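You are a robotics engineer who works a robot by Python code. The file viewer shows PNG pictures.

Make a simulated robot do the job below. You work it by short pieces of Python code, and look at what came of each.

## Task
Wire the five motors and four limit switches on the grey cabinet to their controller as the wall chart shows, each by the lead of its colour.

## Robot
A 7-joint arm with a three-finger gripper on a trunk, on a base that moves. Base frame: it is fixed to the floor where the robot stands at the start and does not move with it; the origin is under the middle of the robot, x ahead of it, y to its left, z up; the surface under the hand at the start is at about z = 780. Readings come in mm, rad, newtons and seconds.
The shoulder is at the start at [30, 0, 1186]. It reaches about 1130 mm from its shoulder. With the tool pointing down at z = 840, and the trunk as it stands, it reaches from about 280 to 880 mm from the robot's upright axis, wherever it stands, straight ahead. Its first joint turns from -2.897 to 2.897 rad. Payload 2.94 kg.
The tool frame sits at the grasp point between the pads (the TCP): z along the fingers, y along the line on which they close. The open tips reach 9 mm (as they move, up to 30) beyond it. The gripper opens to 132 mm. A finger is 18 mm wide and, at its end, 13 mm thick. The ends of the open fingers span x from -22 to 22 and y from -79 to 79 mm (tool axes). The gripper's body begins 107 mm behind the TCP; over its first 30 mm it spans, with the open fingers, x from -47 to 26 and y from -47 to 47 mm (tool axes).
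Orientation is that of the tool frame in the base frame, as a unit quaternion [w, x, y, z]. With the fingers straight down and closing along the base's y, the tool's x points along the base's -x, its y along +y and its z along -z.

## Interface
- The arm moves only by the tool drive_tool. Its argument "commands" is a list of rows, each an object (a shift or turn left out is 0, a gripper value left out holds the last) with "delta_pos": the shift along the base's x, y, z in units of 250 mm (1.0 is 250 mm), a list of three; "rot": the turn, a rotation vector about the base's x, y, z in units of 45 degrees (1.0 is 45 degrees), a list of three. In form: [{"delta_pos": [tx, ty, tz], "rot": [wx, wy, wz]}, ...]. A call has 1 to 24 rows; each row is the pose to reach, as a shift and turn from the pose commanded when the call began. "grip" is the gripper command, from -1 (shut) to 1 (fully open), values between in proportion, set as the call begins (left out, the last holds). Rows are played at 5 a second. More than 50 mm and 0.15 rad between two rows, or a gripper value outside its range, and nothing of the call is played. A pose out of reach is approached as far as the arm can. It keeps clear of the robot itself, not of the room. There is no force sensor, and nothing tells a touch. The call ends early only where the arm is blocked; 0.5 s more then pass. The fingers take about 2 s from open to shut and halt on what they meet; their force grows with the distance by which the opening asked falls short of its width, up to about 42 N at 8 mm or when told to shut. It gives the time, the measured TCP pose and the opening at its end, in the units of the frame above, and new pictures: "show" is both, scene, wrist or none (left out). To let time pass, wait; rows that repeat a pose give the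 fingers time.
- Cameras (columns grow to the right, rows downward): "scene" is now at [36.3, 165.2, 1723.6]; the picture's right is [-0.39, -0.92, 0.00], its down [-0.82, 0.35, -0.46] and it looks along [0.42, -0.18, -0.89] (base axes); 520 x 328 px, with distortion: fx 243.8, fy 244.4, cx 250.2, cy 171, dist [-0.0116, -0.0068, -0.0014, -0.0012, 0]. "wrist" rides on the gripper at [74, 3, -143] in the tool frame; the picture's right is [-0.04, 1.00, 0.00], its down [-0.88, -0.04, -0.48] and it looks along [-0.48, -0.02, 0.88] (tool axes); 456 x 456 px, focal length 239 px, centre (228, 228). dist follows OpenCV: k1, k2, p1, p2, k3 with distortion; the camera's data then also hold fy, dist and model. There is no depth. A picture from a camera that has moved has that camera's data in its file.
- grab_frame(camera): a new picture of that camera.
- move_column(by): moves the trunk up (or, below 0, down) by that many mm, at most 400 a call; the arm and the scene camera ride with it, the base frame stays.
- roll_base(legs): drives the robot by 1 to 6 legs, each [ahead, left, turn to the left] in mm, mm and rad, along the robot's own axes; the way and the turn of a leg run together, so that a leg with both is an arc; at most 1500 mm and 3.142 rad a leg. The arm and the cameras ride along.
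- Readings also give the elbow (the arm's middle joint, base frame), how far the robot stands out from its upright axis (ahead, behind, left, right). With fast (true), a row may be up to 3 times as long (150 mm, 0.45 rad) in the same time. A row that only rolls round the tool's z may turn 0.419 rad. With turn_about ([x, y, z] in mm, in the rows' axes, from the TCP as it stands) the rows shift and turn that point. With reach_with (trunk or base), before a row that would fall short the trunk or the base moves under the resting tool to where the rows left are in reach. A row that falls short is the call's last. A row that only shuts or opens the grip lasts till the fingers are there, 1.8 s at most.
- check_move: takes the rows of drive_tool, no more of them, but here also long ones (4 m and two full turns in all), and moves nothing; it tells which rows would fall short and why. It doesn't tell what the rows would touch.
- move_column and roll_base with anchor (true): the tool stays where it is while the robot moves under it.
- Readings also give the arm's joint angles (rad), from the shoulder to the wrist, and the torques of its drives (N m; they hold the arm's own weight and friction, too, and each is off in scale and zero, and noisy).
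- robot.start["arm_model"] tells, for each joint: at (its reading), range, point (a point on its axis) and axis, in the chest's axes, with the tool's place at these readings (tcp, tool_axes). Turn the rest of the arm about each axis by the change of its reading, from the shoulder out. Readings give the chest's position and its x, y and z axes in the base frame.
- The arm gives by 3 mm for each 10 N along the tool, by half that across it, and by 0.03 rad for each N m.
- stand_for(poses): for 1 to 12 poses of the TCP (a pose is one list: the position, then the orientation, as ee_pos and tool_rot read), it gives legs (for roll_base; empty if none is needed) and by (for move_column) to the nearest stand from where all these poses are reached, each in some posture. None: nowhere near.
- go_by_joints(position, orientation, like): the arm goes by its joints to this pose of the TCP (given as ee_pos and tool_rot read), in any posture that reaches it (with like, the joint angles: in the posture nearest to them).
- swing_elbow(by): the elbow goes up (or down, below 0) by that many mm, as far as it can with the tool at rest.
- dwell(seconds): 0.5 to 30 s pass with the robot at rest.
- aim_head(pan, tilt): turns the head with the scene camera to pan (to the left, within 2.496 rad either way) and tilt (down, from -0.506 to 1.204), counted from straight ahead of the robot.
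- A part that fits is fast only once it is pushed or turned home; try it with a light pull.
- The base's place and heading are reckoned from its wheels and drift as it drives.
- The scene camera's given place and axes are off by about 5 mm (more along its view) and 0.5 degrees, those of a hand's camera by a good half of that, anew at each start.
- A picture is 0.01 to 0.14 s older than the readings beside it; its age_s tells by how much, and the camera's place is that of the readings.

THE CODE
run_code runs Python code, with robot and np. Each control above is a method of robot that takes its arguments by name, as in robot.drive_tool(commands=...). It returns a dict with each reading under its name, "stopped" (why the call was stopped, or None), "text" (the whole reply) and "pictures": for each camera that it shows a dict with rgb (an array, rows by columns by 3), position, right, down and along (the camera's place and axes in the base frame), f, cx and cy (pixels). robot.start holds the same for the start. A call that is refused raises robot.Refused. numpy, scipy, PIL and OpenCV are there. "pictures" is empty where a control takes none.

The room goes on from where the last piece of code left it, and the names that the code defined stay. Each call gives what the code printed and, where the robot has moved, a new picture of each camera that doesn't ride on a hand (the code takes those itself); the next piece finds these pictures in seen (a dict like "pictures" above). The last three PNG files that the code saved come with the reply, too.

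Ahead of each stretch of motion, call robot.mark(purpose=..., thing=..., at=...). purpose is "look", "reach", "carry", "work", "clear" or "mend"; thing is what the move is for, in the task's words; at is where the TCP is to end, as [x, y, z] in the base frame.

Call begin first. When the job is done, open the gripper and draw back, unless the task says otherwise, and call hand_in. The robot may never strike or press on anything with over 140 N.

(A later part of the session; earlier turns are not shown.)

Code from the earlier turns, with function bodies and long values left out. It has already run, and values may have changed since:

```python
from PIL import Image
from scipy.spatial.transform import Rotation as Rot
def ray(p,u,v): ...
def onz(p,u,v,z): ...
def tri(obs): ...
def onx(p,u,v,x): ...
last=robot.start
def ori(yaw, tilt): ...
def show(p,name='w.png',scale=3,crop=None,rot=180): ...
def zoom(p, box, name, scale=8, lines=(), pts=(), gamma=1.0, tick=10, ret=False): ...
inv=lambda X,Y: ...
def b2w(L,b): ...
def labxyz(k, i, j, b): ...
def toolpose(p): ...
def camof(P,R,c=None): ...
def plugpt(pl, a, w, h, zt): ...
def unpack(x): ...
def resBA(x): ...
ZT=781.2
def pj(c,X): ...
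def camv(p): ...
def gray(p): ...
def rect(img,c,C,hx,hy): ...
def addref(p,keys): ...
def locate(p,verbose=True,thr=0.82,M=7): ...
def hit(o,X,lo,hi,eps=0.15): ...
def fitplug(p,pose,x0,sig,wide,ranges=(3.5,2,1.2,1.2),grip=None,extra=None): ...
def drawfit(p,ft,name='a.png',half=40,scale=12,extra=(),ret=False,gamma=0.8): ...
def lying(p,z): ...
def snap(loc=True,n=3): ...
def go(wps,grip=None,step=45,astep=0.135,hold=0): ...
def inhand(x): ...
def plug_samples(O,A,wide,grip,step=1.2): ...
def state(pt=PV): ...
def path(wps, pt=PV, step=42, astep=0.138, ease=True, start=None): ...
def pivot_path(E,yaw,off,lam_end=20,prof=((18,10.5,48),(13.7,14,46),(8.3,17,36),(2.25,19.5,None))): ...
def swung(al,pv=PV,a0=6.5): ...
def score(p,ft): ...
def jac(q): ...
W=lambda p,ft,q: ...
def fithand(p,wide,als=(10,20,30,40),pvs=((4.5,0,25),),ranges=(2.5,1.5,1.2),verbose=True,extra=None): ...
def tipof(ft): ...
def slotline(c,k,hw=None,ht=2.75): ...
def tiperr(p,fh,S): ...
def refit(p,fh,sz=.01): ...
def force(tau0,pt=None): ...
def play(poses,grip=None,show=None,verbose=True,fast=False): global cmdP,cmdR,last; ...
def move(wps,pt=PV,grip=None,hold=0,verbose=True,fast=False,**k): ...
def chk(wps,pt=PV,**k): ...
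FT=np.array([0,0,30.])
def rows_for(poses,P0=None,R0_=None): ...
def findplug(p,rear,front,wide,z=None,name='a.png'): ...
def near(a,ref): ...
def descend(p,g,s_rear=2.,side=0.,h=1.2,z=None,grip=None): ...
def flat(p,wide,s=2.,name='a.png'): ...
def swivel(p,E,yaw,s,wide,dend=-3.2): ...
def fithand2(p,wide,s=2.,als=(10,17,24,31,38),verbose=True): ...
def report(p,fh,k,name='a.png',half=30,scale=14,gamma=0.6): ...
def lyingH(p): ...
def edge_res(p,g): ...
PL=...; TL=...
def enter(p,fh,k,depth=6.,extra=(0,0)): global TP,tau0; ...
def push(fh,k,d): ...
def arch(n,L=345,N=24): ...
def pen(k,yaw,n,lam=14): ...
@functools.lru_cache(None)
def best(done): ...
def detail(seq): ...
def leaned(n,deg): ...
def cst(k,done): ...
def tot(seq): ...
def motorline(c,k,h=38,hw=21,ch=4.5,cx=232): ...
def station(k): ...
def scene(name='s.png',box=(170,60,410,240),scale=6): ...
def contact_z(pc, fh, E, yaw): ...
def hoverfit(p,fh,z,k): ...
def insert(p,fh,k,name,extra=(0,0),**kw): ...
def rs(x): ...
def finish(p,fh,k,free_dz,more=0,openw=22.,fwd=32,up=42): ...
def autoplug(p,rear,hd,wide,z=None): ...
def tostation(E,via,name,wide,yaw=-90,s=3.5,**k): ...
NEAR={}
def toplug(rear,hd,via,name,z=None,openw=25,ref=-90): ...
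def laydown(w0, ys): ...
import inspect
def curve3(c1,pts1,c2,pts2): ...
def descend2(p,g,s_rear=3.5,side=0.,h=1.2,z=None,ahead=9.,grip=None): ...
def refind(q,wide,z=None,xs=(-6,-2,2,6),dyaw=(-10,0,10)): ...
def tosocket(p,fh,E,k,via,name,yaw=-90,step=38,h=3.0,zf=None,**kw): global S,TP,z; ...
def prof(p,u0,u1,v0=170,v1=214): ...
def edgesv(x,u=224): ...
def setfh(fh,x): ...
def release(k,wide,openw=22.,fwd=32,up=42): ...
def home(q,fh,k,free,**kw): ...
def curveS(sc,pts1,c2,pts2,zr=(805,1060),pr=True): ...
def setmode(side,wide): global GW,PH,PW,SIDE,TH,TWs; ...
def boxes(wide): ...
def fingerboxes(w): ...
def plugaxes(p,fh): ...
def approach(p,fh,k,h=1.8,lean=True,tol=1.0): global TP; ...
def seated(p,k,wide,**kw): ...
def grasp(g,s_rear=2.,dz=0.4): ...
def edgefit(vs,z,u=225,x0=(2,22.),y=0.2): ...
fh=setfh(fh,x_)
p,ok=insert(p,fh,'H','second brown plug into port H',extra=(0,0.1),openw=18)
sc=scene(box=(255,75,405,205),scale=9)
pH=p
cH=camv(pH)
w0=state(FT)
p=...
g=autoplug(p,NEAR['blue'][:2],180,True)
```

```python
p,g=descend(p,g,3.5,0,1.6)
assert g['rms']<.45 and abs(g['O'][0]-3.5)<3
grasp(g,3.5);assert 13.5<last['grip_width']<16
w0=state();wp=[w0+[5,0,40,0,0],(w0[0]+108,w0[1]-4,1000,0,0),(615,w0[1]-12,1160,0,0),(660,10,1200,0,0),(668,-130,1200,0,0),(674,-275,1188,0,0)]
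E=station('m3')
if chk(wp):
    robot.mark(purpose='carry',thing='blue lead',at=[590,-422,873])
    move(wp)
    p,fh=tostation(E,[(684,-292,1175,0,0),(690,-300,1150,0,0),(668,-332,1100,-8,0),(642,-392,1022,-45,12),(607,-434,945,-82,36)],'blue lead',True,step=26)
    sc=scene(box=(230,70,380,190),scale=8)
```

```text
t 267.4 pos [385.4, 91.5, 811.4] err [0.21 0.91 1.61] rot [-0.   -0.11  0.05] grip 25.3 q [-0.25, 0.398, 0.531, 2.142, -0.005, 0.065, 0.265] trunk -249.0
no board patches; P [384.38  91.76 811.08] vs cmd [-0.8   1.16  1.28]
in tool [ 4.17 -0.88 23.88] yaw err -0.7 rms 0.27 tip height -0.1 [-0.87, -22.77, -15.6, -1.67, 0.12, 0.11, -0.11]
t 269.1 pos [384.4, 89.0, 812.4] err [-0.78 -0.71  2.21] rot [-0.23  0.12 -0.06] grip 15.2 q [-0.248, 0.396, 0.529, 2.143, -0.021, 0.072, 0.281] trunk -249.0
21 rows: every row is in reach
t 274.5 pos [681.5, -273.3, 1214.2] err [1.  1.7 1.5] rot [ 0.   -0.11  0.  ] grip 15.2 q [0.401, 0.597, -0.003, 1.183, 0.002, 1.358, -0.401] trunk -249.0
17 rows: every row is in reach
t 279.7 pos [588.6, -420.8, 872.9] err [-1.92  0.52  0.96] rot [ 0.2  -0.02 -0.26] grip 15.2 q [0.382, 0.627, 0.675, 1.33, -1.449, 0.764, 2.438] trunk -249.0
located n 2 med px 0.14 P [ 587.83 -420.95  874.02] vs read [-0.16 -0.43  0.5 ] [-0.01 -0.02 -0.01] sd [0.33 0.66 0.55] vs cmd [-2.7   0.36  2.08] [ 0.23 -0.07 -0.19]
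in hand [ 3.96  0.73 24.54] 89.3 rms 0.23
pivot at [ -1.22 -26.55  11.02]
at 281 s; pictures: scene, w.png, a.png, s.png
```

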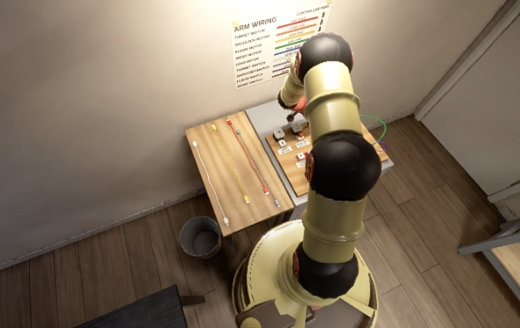

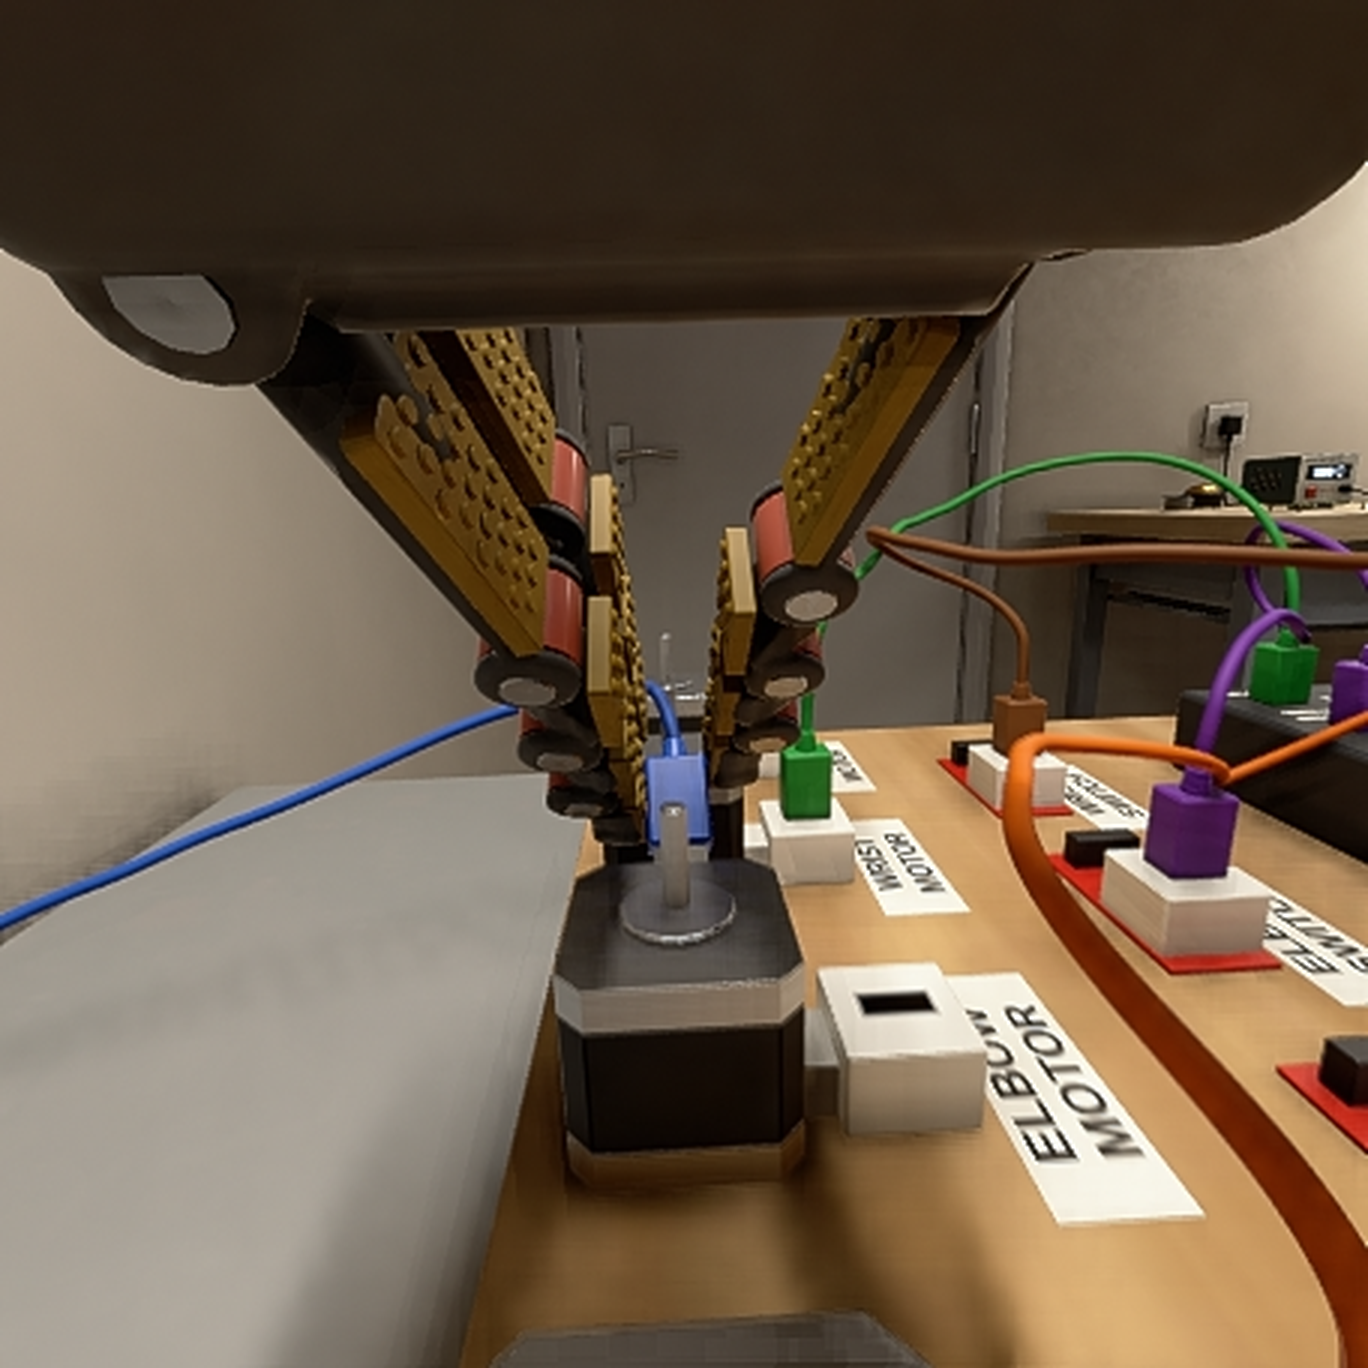

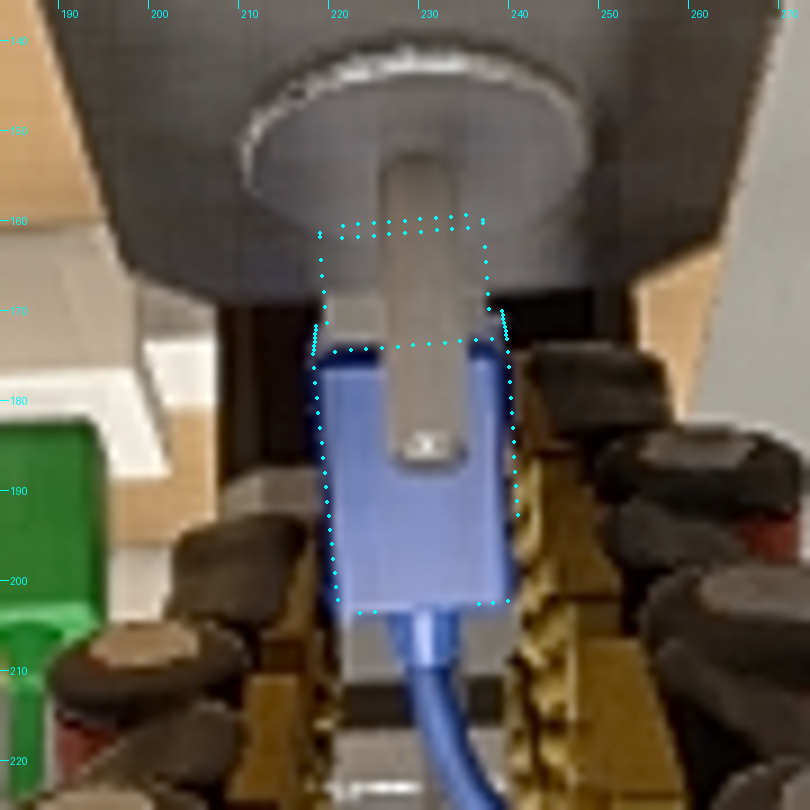

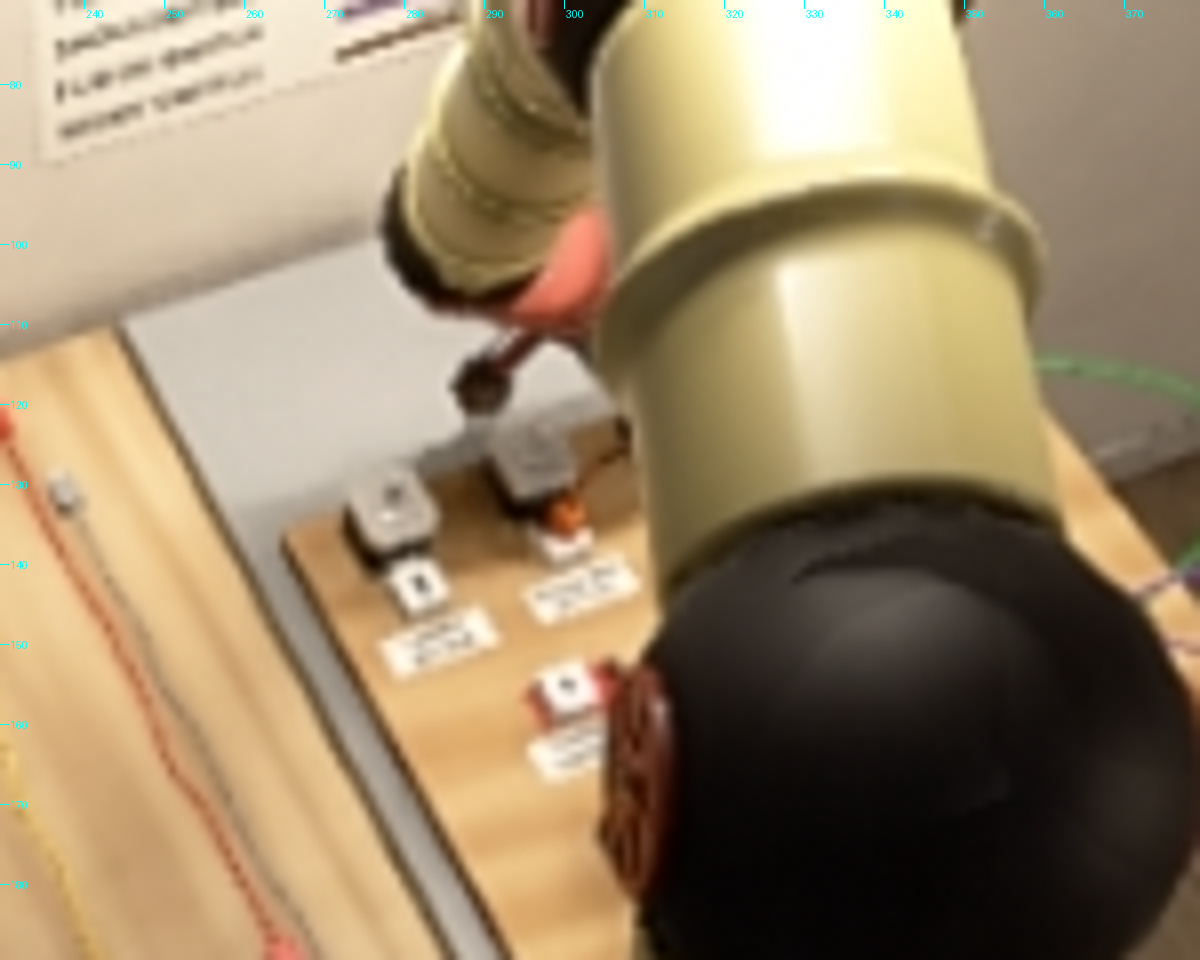

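```python
robot.mark(purpose='work',thing='blue lead plug (swivel upright in the fingers)',at=list(E+[0,5,45]))
p,fh=swivel(p,E,-90,3.9,True,-4.6);prof(p,223,225,172,214);print(edgesv(fh['x']));show(p);sc=scene(box=(255,75,375,165),scale=10)
```

```text
t 283.4 pos [588.6, -404.6, 887.0] err [-0.42 -2.85  1.35] rot [-0.52  0.1  -0.35] grip 15.2 q [0.506, 0.66, 0.394, 1.445, -0.632, 0.552, 1.6] trunk -261.0
located n 3 med px 0.10 P [ 587.76 -404.37  887.69] vs read [-0.6   0.09  1.05] [-0.08 -0.   -0.11] sd [0.28 0.32 0.45] vs cmd [-1.26 -2.62  2.05] [-0.54  0.03 -0.51]
in hand [ 1.47  0.36 22.58] alpha 22.8 rms 0.20 [0.33 0.32 0.49 0.16]
tongue top root/tip (back,up) [(np.float64(-0.4), np.float64(2.7)), (np.float64(-0.7), np.float64(-4.9))]
172 [60 55 50] | 173 [97 92 86] | 174 [89 84 78] | 175 [79 74 69] | 176 [73 68 64] | 177 [64 60 56] | 178 [52 48 44] | 179 [39 35 33] | 180 [40 36 39] | 181 [ 4  2 13] | 182 [ 1  1 19] | 183 [ 2  3 23] | 184 [ 2  3 23] | 185 [ 2  4 23] | 186 [ 3  4 24] | 187 [ 4  6 27] | 188 [ 2  6 27] | 189 [ 4  7 30] | 190 [ 5  9 34] | 191 [ 6 10 35] | 192 [ 3  7 30] | 193 [ 3  6 29] | 194 [ 2  5 27] | 195 [ 3  6 28] | 196 [ 3  5 27] | 197 [ 1  4 28] | 198 [ 4  8 36] | 199 [52 62 98] | 200 [21 37 85] | 201 [ 8 29 83] | 202 [ 9 33 89] | 203 [12 36 93] | 204 [13 37 94] | 205 [12 37 95] | 206 [13 39 97] | 207 [13 41 99] | 208 [15 42 99] | 209 [27 47 95] | 210 [11 18 46] | 211 [15 11 19] | 212 [20 12  9] | 213 [20 11  6] | 
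[177.09 180.11 199.79 210.02]
at 283 s; pictures: scene, a.png, w.png, s.png
```

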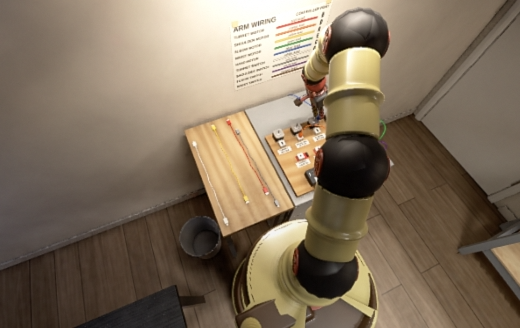

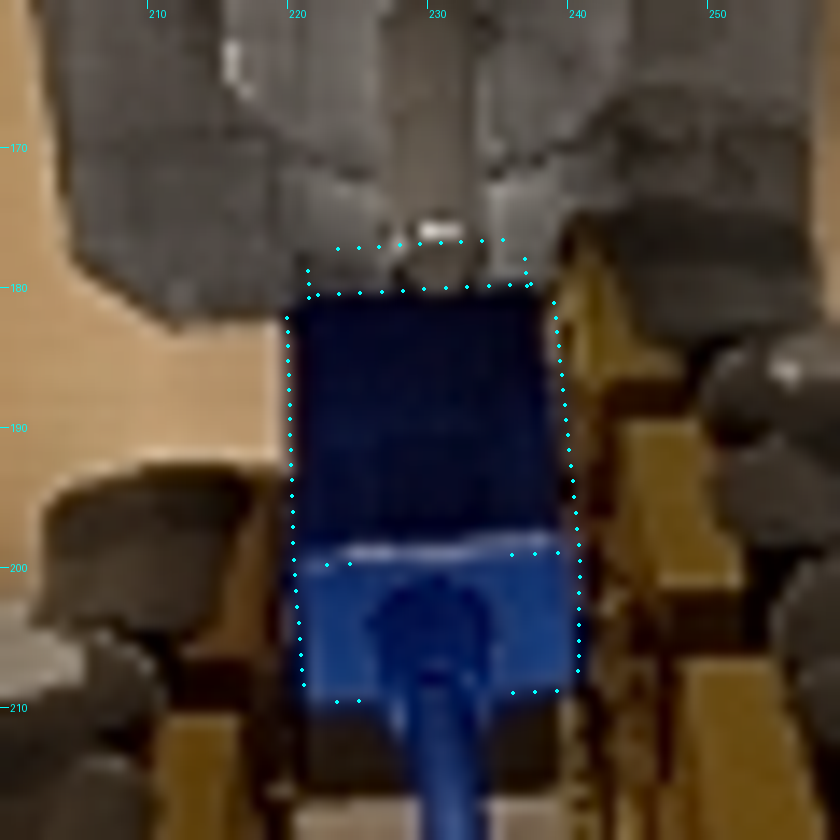

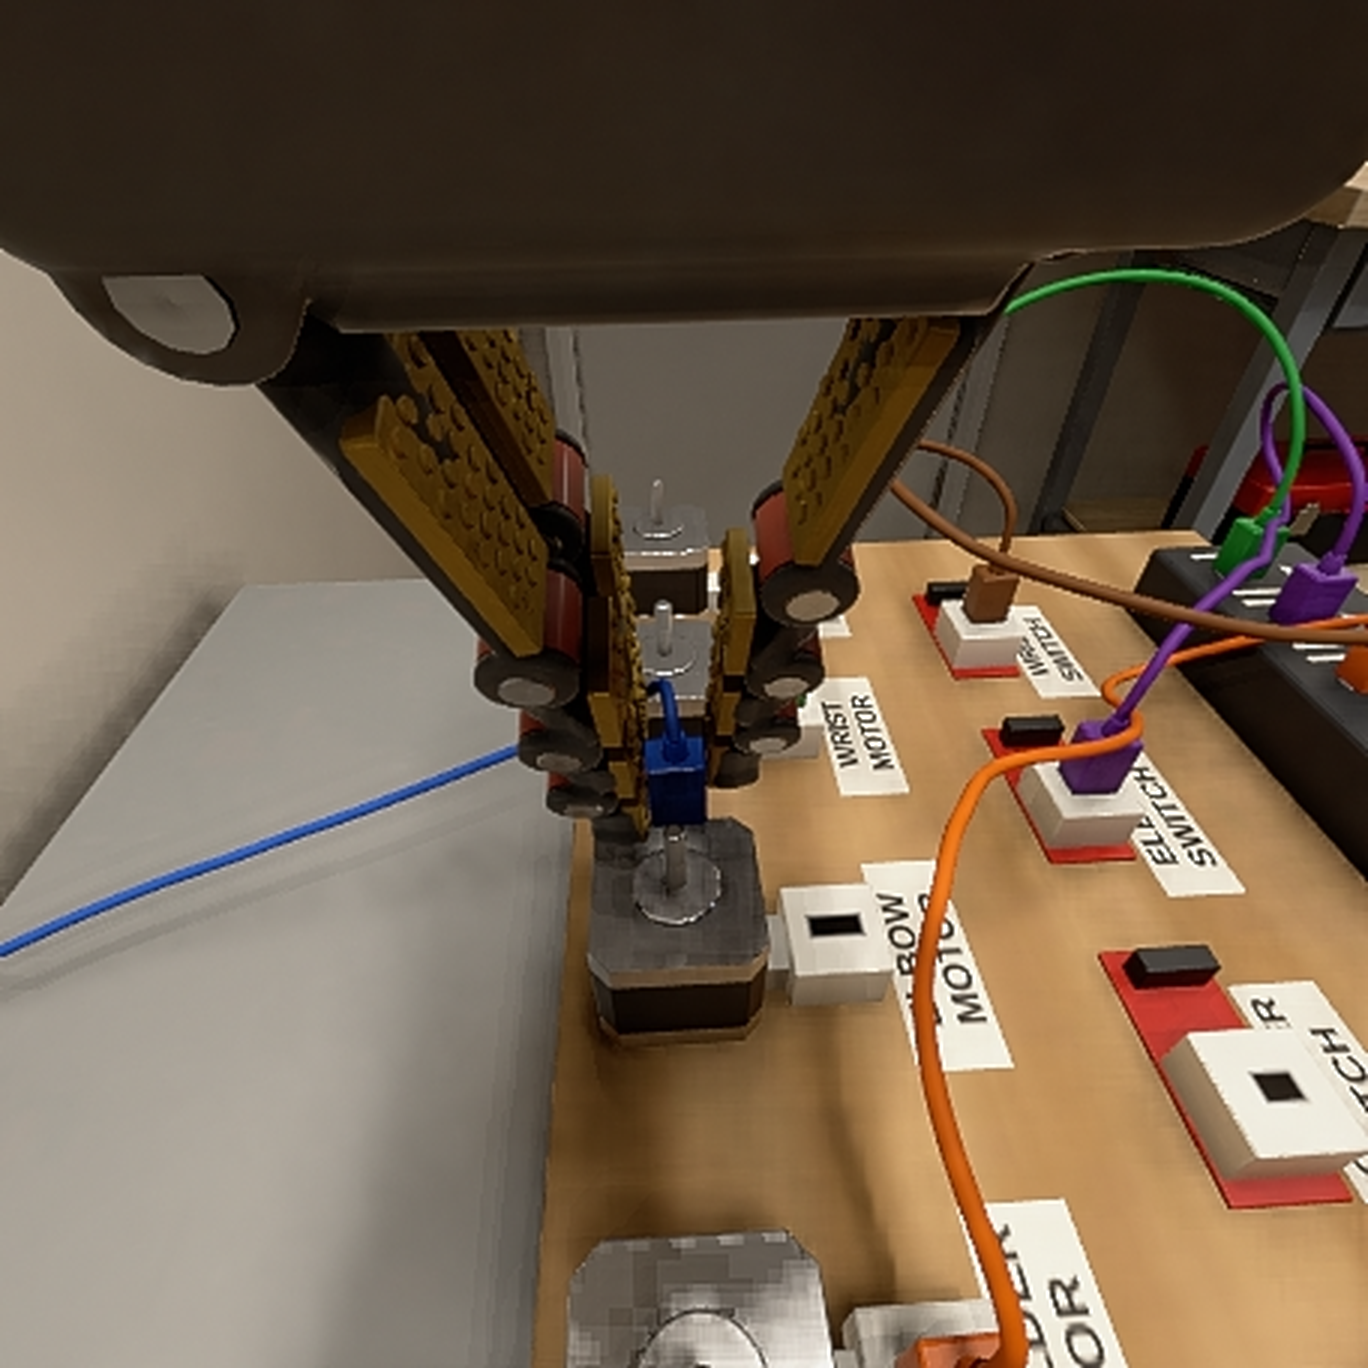

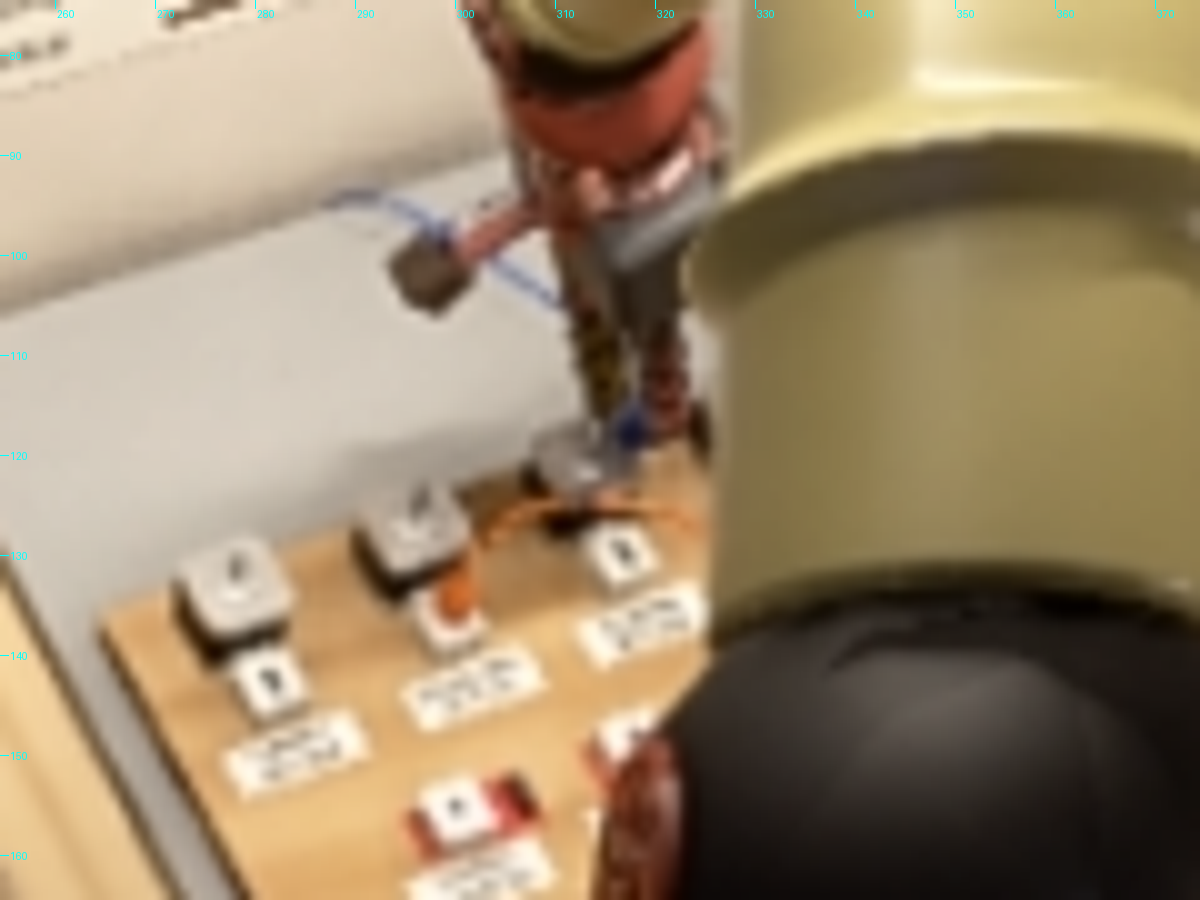

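```python
t=edgefit([np.nan,180.5,199.0,209.7],22.3,u=224);fh=setfh(fh,[t[0],0.3,22.3,np.radians(t[1]),fh['x'][4],fh['x'][5]])
TP=tipof(fh);w0=state(TP);lam=t[1]-1
wp=[w0+[0,-6,12,0,0],(622,-420,920,-72,lam),(685,-415,1010,-40,lam),(700,-422,1052,-15,lam),(660,-460,1055,15,lam)]
if chk(wp,TP):
    robot.mark(purpose='mend',thing='blue lead (tail drawn out of the gap behind the cabinet)',at=[655,-461,1106])
    move(wp,TP,step=24);p=snap();show(p);sc=scene(box=(255,45,375,165),scale=10)
```

```text
z 22.3 x,alpha [ 1.96 19.82] res [-0.03 -0.04  0.07]
15 rows: every row is in reach
t 287.3 pos [655.6, -460.0, 1104.0] err [ 0.35  0.93 -2.23] rot [0.26 0.28 0.08] grip 15.2 q [0.733, 0.661, 0.129, 1.222, 0.339, 0.974, -1.168] trunk -261.0
located n 1 med px 0.03 P [ 654.09 -459.6  1106.33] vs read [-0.45  1.09  0.77] [ 0.12  0.05 -0.  ] sd [0.91 1.16 1.34] vs cmd [-1.16  1.33  0.1 ] [ 0.38  0.28 -0.03]
at 290 s; pictures: scene, w.png, s.png
```

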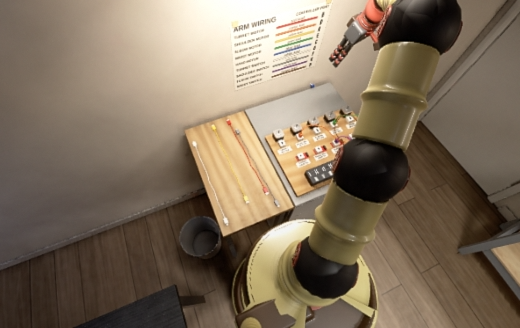

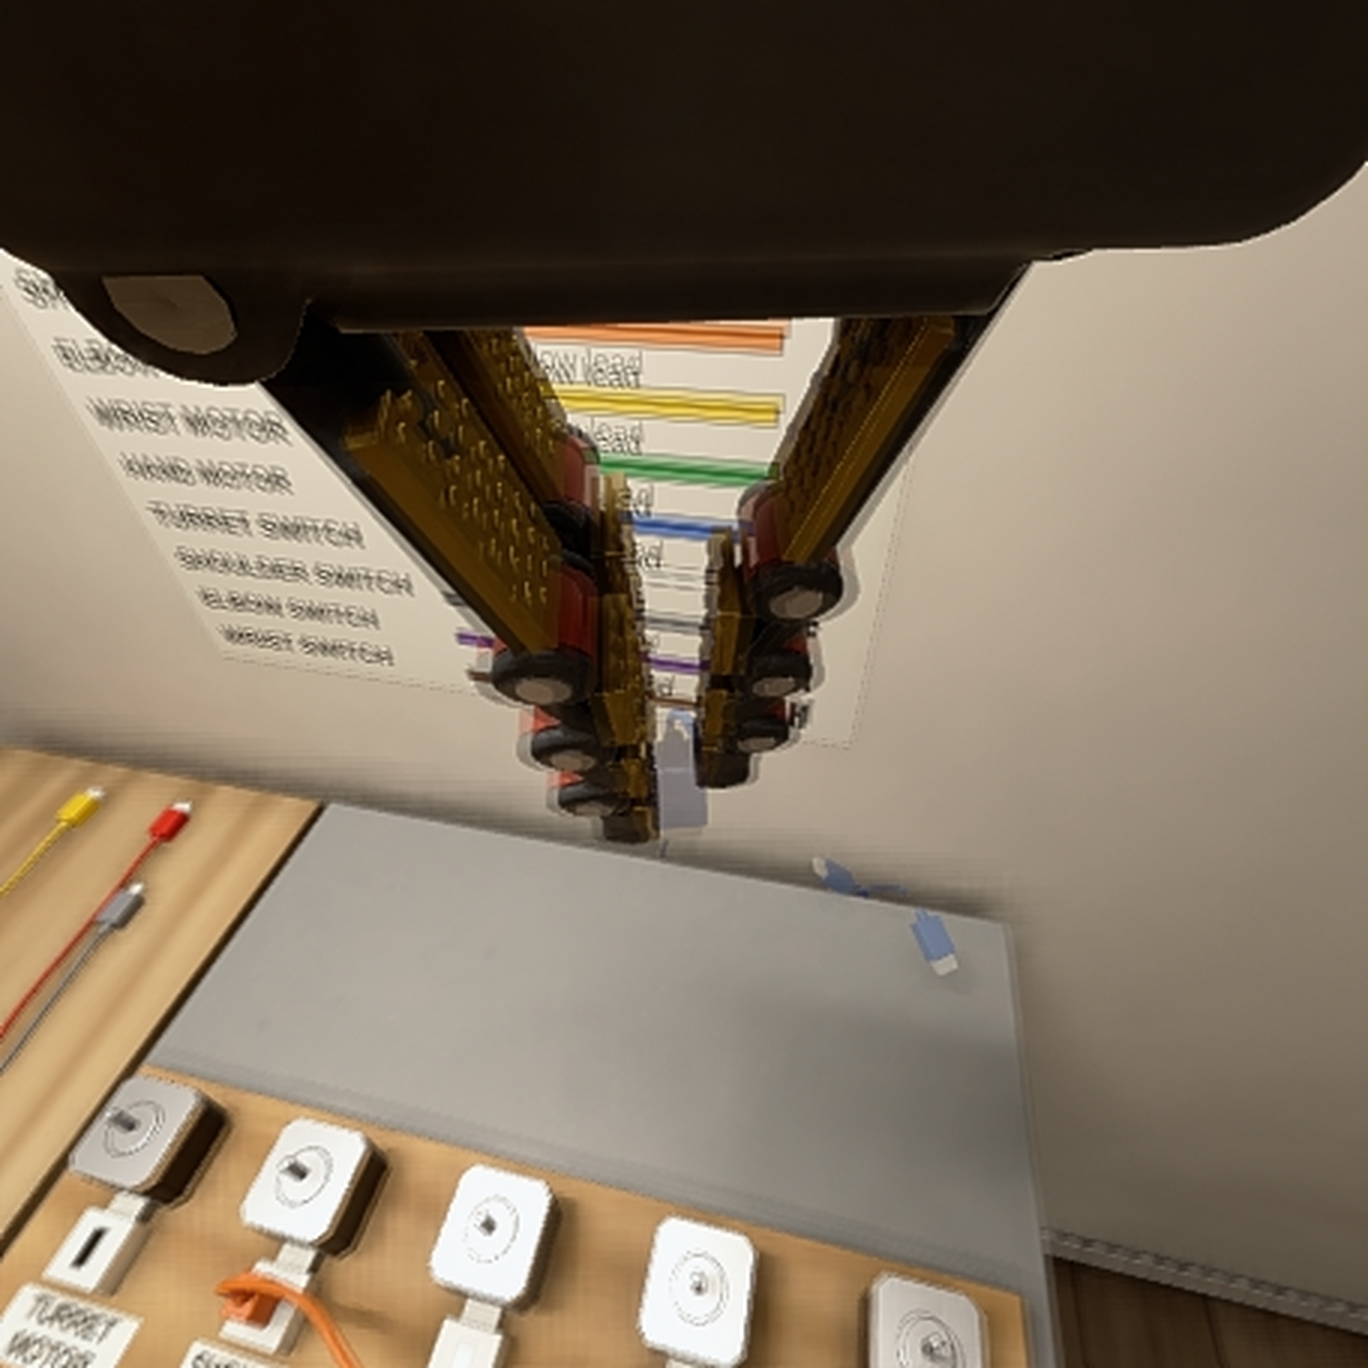

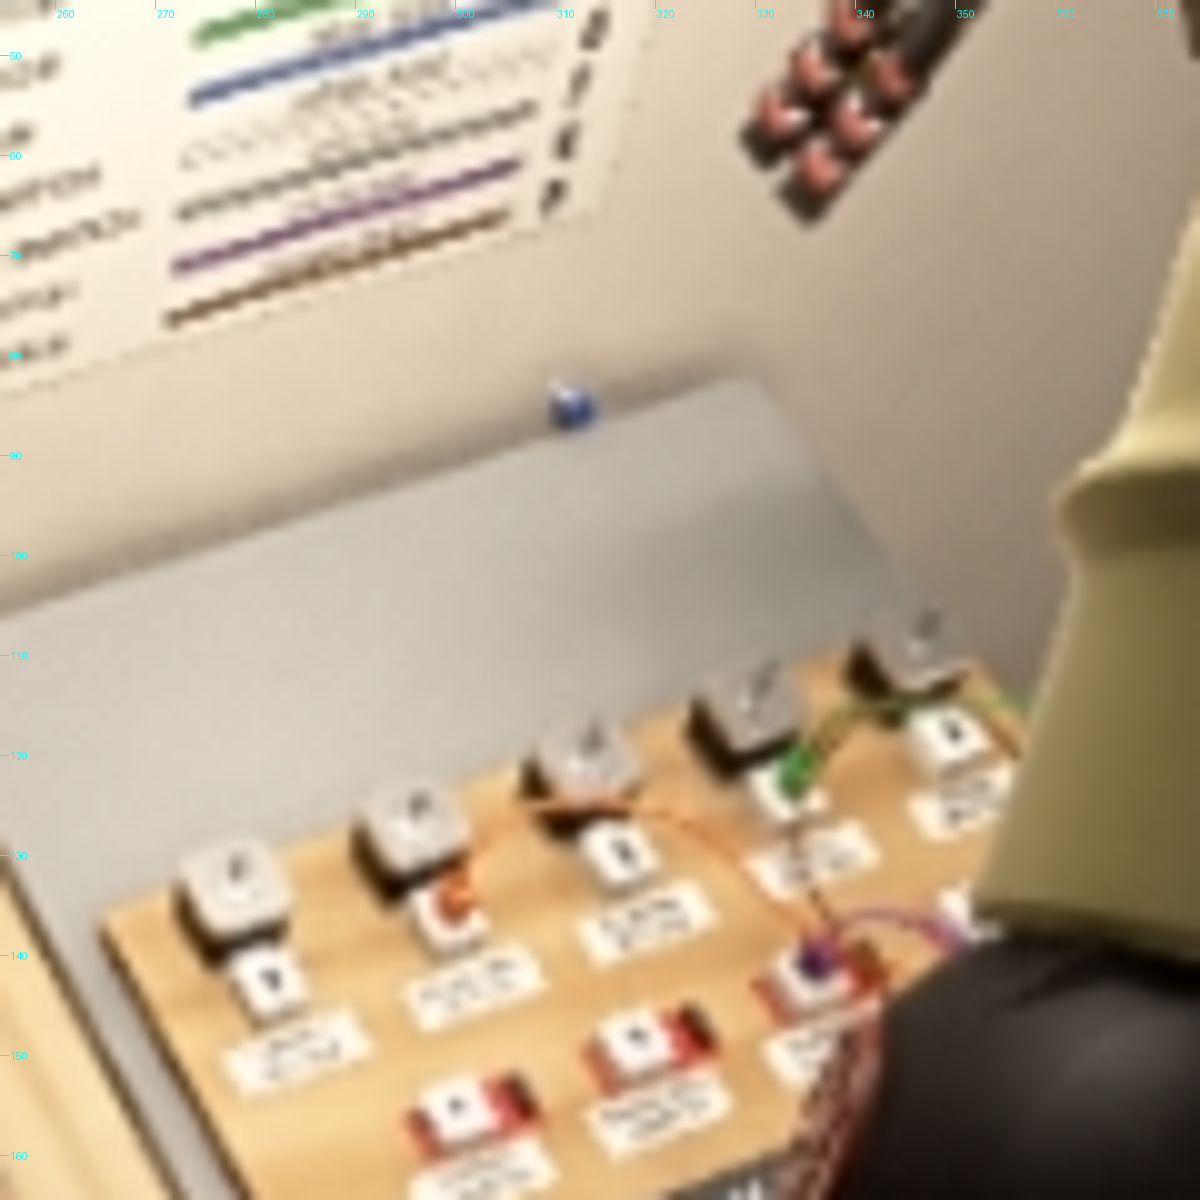

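```python
p=snap();show(p);sc=scene(box=(290,70,340,100),scale=24);print(last['grip_width'])
show(p,'a.png',scale=12,crop=(135,125,215,195))
```

```text
located n 1 med px 0.02 P [ 654.48 -459.56 1106.4 ] vs read [0.06 1.01 0.72] [ 0.11  0.01 -0.03] sd [0.91 1.16 1.34] vs cmd [-0.78  1.37  0.16] [ 0.37  0.24 -0.07]
15.2
at 292 s; pictures: w.png, s.png, a.png
```

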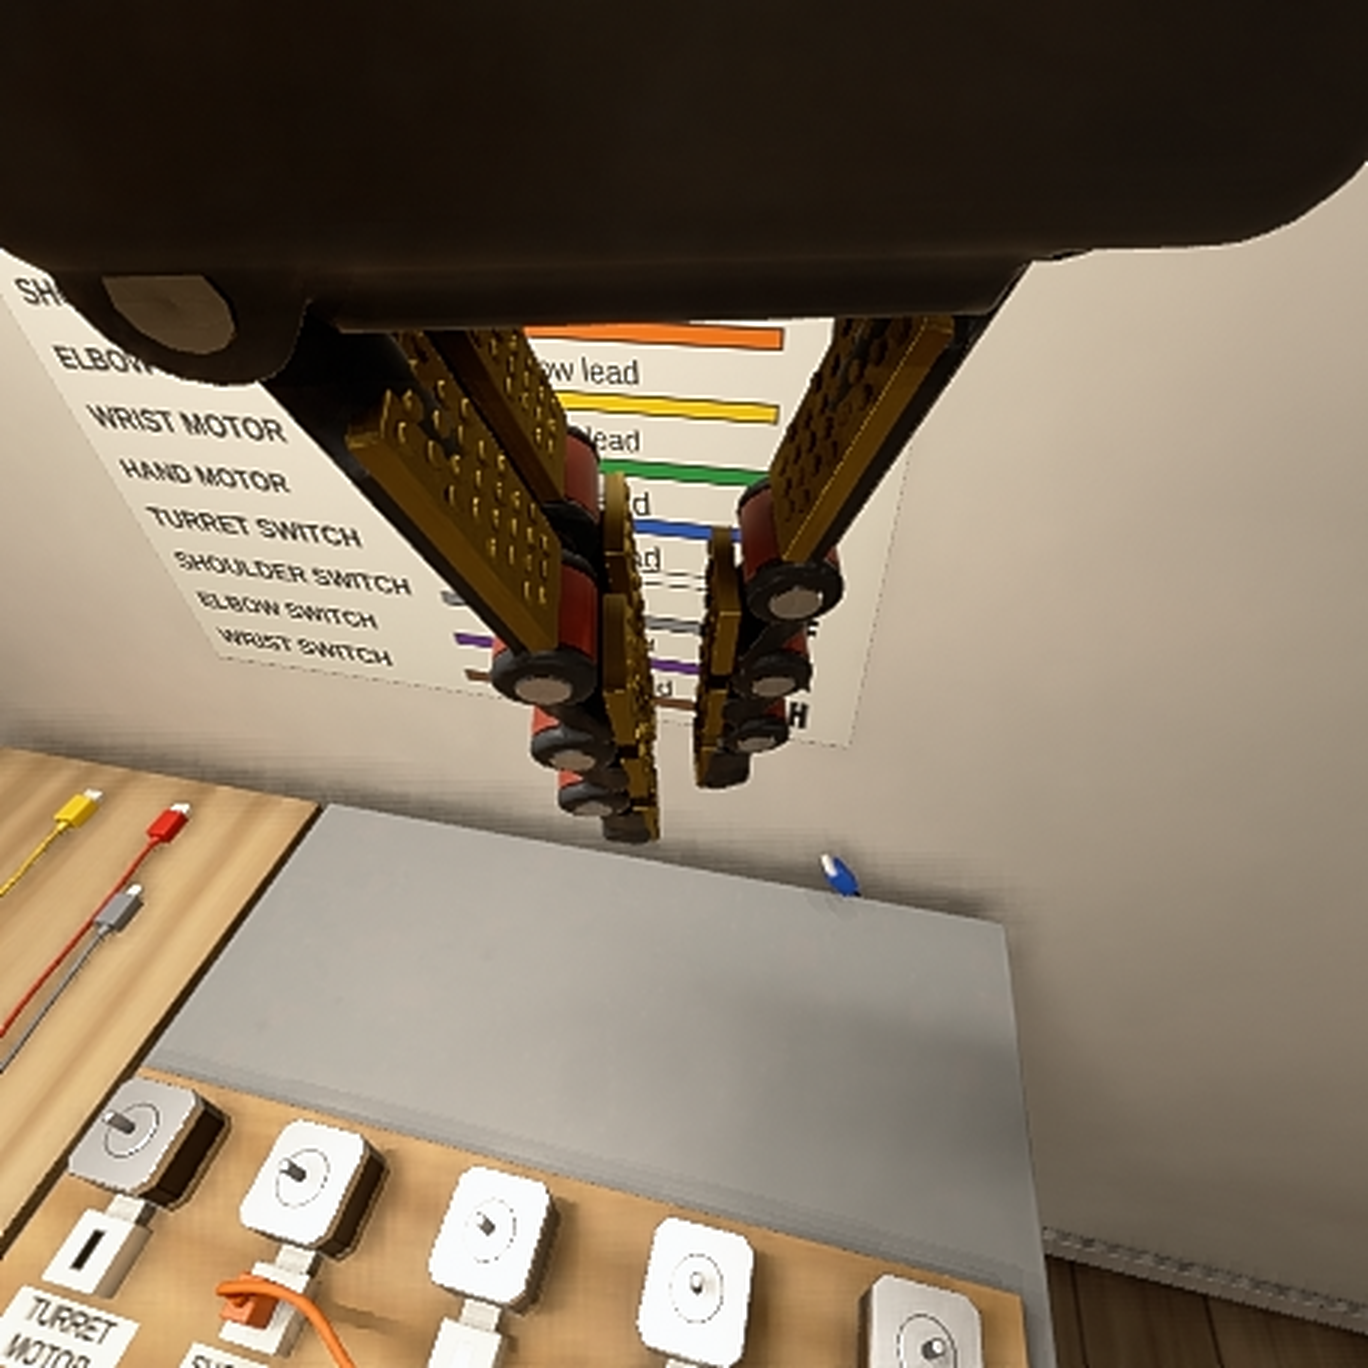

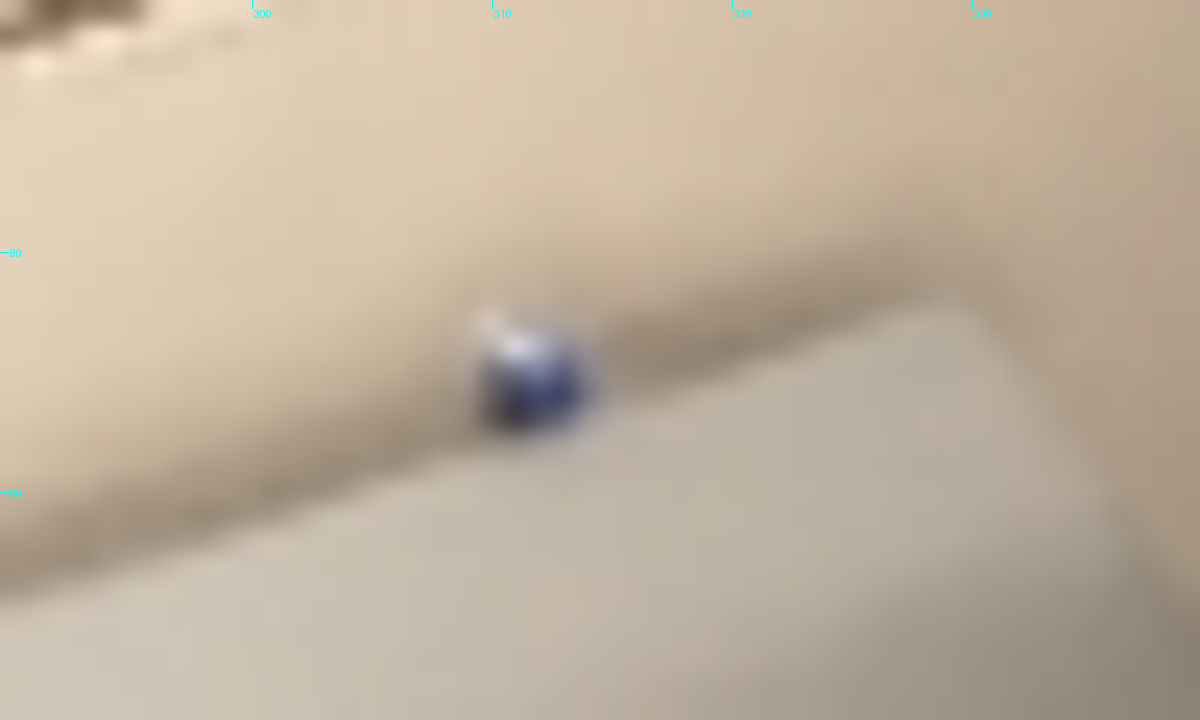

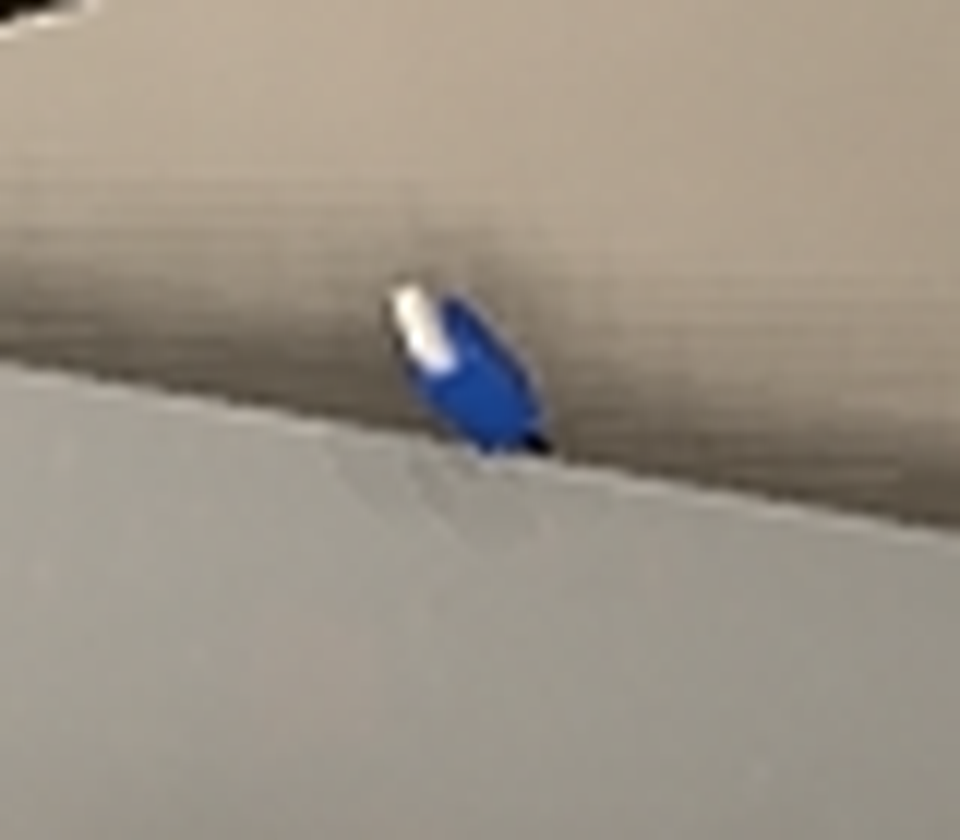

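```python
pG=p;scG=sc;cG=camv(pG)
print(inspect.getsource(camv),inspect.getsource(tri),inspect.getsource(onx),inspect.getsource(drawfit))
for uv in [(330,805),(600,851),(830,891),(1003,925)]: print('edge',onz(cG,*inv(*uv),ZT))
for uv in [(1003,925),(1020,1050),(1045,1250)]: print('right edge',onz(cG,*inv(*uv),ZT))
pb={'Pv':np.array([666.56,-250.45,1217.04]),'Rv':Rot.from_rotvec(np.radians([.15,-.11,-.26]))*ori(0,0)}
cb=camv(pb)
def tri2(c1,u1,c2,u2):
    o1,o2=np.array(c1['position']),np.array(c2['position']);r1,r2=ray(c1,*u1),ray(c2,*u2)
    t=np.linalg.lstsq(np.c_[r1,-r2],o2-o1,rcond=None)[0];a,b=o1+r1*t[0],o2+r2*t[1];return (a+b)/2,np.linalg.norm(a-b)
print(tri2(cG,inv(220,657),cb,inv(455,700)),tri2(cG,inv(851,747),cb,inv(1040,675)))
print(tri2(cG,inv(797,716),cb,inv(1010,661)))
print('tongue',tri2(cG,inv(828,863),scG,(310.6,83.6)),'body',tri2(cG,inv(843,880),scG,(311.8,85.7)))
```

```text
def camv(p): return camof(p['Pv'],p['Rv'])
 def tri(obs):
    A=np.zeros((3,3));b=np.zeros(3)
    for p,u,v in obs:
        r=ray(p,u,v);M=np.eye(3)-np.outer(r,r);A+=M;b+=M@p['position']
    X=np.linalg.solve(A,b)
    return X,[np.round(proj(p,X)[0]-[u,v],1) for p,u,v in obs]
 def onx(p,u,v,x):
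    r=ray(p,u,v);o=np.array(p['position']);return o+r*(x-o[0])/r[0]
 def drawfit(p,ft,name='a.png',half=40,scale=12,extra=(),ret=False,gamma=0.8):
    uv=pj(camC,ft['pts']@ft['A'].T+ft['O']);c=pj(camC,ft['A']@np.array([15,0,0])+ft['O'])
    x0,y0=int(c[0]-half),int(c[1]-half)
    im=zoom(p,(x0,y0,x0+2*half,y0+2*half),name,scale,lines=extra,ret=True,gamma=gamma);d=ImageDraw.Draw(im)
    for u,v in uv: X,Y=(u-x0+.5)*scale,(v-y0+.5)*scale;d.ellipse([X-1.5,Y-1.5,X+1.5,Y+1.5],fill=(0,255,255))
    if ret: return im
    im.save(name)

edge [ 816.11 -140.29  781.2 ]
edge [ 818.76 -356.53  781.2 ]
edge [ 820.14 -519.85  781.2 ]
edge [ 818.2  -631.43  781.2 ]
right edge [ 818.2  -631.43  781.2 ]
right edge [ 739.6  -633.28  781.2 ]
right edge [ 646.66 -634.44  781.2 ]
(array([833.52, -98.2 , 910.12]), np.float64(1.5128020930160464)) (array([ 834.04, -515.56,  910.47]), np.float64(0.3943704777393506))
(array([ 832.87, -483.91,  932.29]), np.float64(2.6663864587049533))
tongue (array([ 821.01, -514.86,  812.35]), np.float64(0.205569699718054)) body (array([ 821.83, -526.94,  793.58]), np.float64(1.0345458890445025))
at 292 s; pictures: none, as the robot has not moved
```

```python
def freepose(p,A0):
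    P,Rm=p['Pv'],p['Rv'].as_matrix()
    def pose(x): return Rm.T@(np.array(x[:3])-P),Rm.T@Rot.from_rotvec(x[3:6]).as_matrix()@A0
    return pose
def mkA(a,w):
    a=np.array(a,float);a/=np.linalg.norm(a);w=np.array(w,float);w-=a*(w@a);w/=np.linalg.norm(w);return np.c_[a,w,np.cross(a,w)]
res_=[]
for ty_ in (20,35,50):
  for tx_ in (-25,-10,5):
    for rl in (-45,-20,0,20,45):
        a=np.array([np.tan(np.radians(tx_)),np.tan(np.radians(ty_)),1]);A0=mkA(a,[np.cos(np.radians(rl)),np.sin(np.radians(rl)),0])
        O0=onx(cG,*inv(829,864),822)-A0[:,0]*(PL+TL-1.5)
        try: g_=fitplug(pG,freepose(pG,A0),list(O0)+[0,0,0],np.array([2,3,3,.3,.3,.4]),True,grip=10.5,ranges=(2,1.3,1.))
        except Exception as e: continue
        Aw=pG['Rv'].as_matrix()@g_['A'];res_.append((g_['n']/len(g_['pts'])/(g_['rms']+.15),g_,Aw))
res_.sort(key=lambda r:-r[0])
for s_,g_,Aw in res_[:8]: print('%.2f'%s_,g_['x'][:3],'axis',Aw[:,0],'wide',Aw[:,1],'%.2f'%g_['rms'])
ims=[drawfit(pG,r_[1],half=14,scale=20,ret=True) for r_ in res_[:6]]
im=Image.new('RGB',(560*3,560*2))
for i,m in enumerate(ims): im.paste(m,(560*(i%3),560*(i//3)))
im.save('a.png');zoom(pG,(161,149,189,177),'b.png',30)
```

```text
2.59 [ 820.72 -532.83  788.06] axis [0.08 0.66 0.75] wide [ 0.92  0.23 -0.31] 0.18
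2.59 [ 820.8 -532.6  788. ] axis [0.07 0.65 0.76] wide [ 0.94  0.21 -0.28] 0.16
2.48 [ 824.49 -532.14  784.94] axis [-0.02  0.62  0.78] wide [ 0.93  0.3  -0.22] 0.21
2.39 [ 824.78 -531.67  785.09] axis [-0.04  0.61  0.79] wide [ 0.94  0.29 -0.18] 0.21
2.33 [ 819.2  -533.6   789.91] axis [0.11 0.69 0.71] wide [ 0.91  0.22 -0.35] 0.20
2.24 [ 819.23 -533.47  789.88] axis [0.11 0.69 0.72] wide [ 0.92  0.21 -0.33] 0.21
2.17 [ 824.44 -532.2   784.89] axis [-0.01  0.62  0.78] wide [ 0.92  0.3  -0.23] 0.25
2.15 [ 826.47 -529.67  783.88] axis [-0.09  0.53  0.84] wide [ 0.95  0.3  -0.09] 0.18
at 292 s; pictures: a.png, b.png
```

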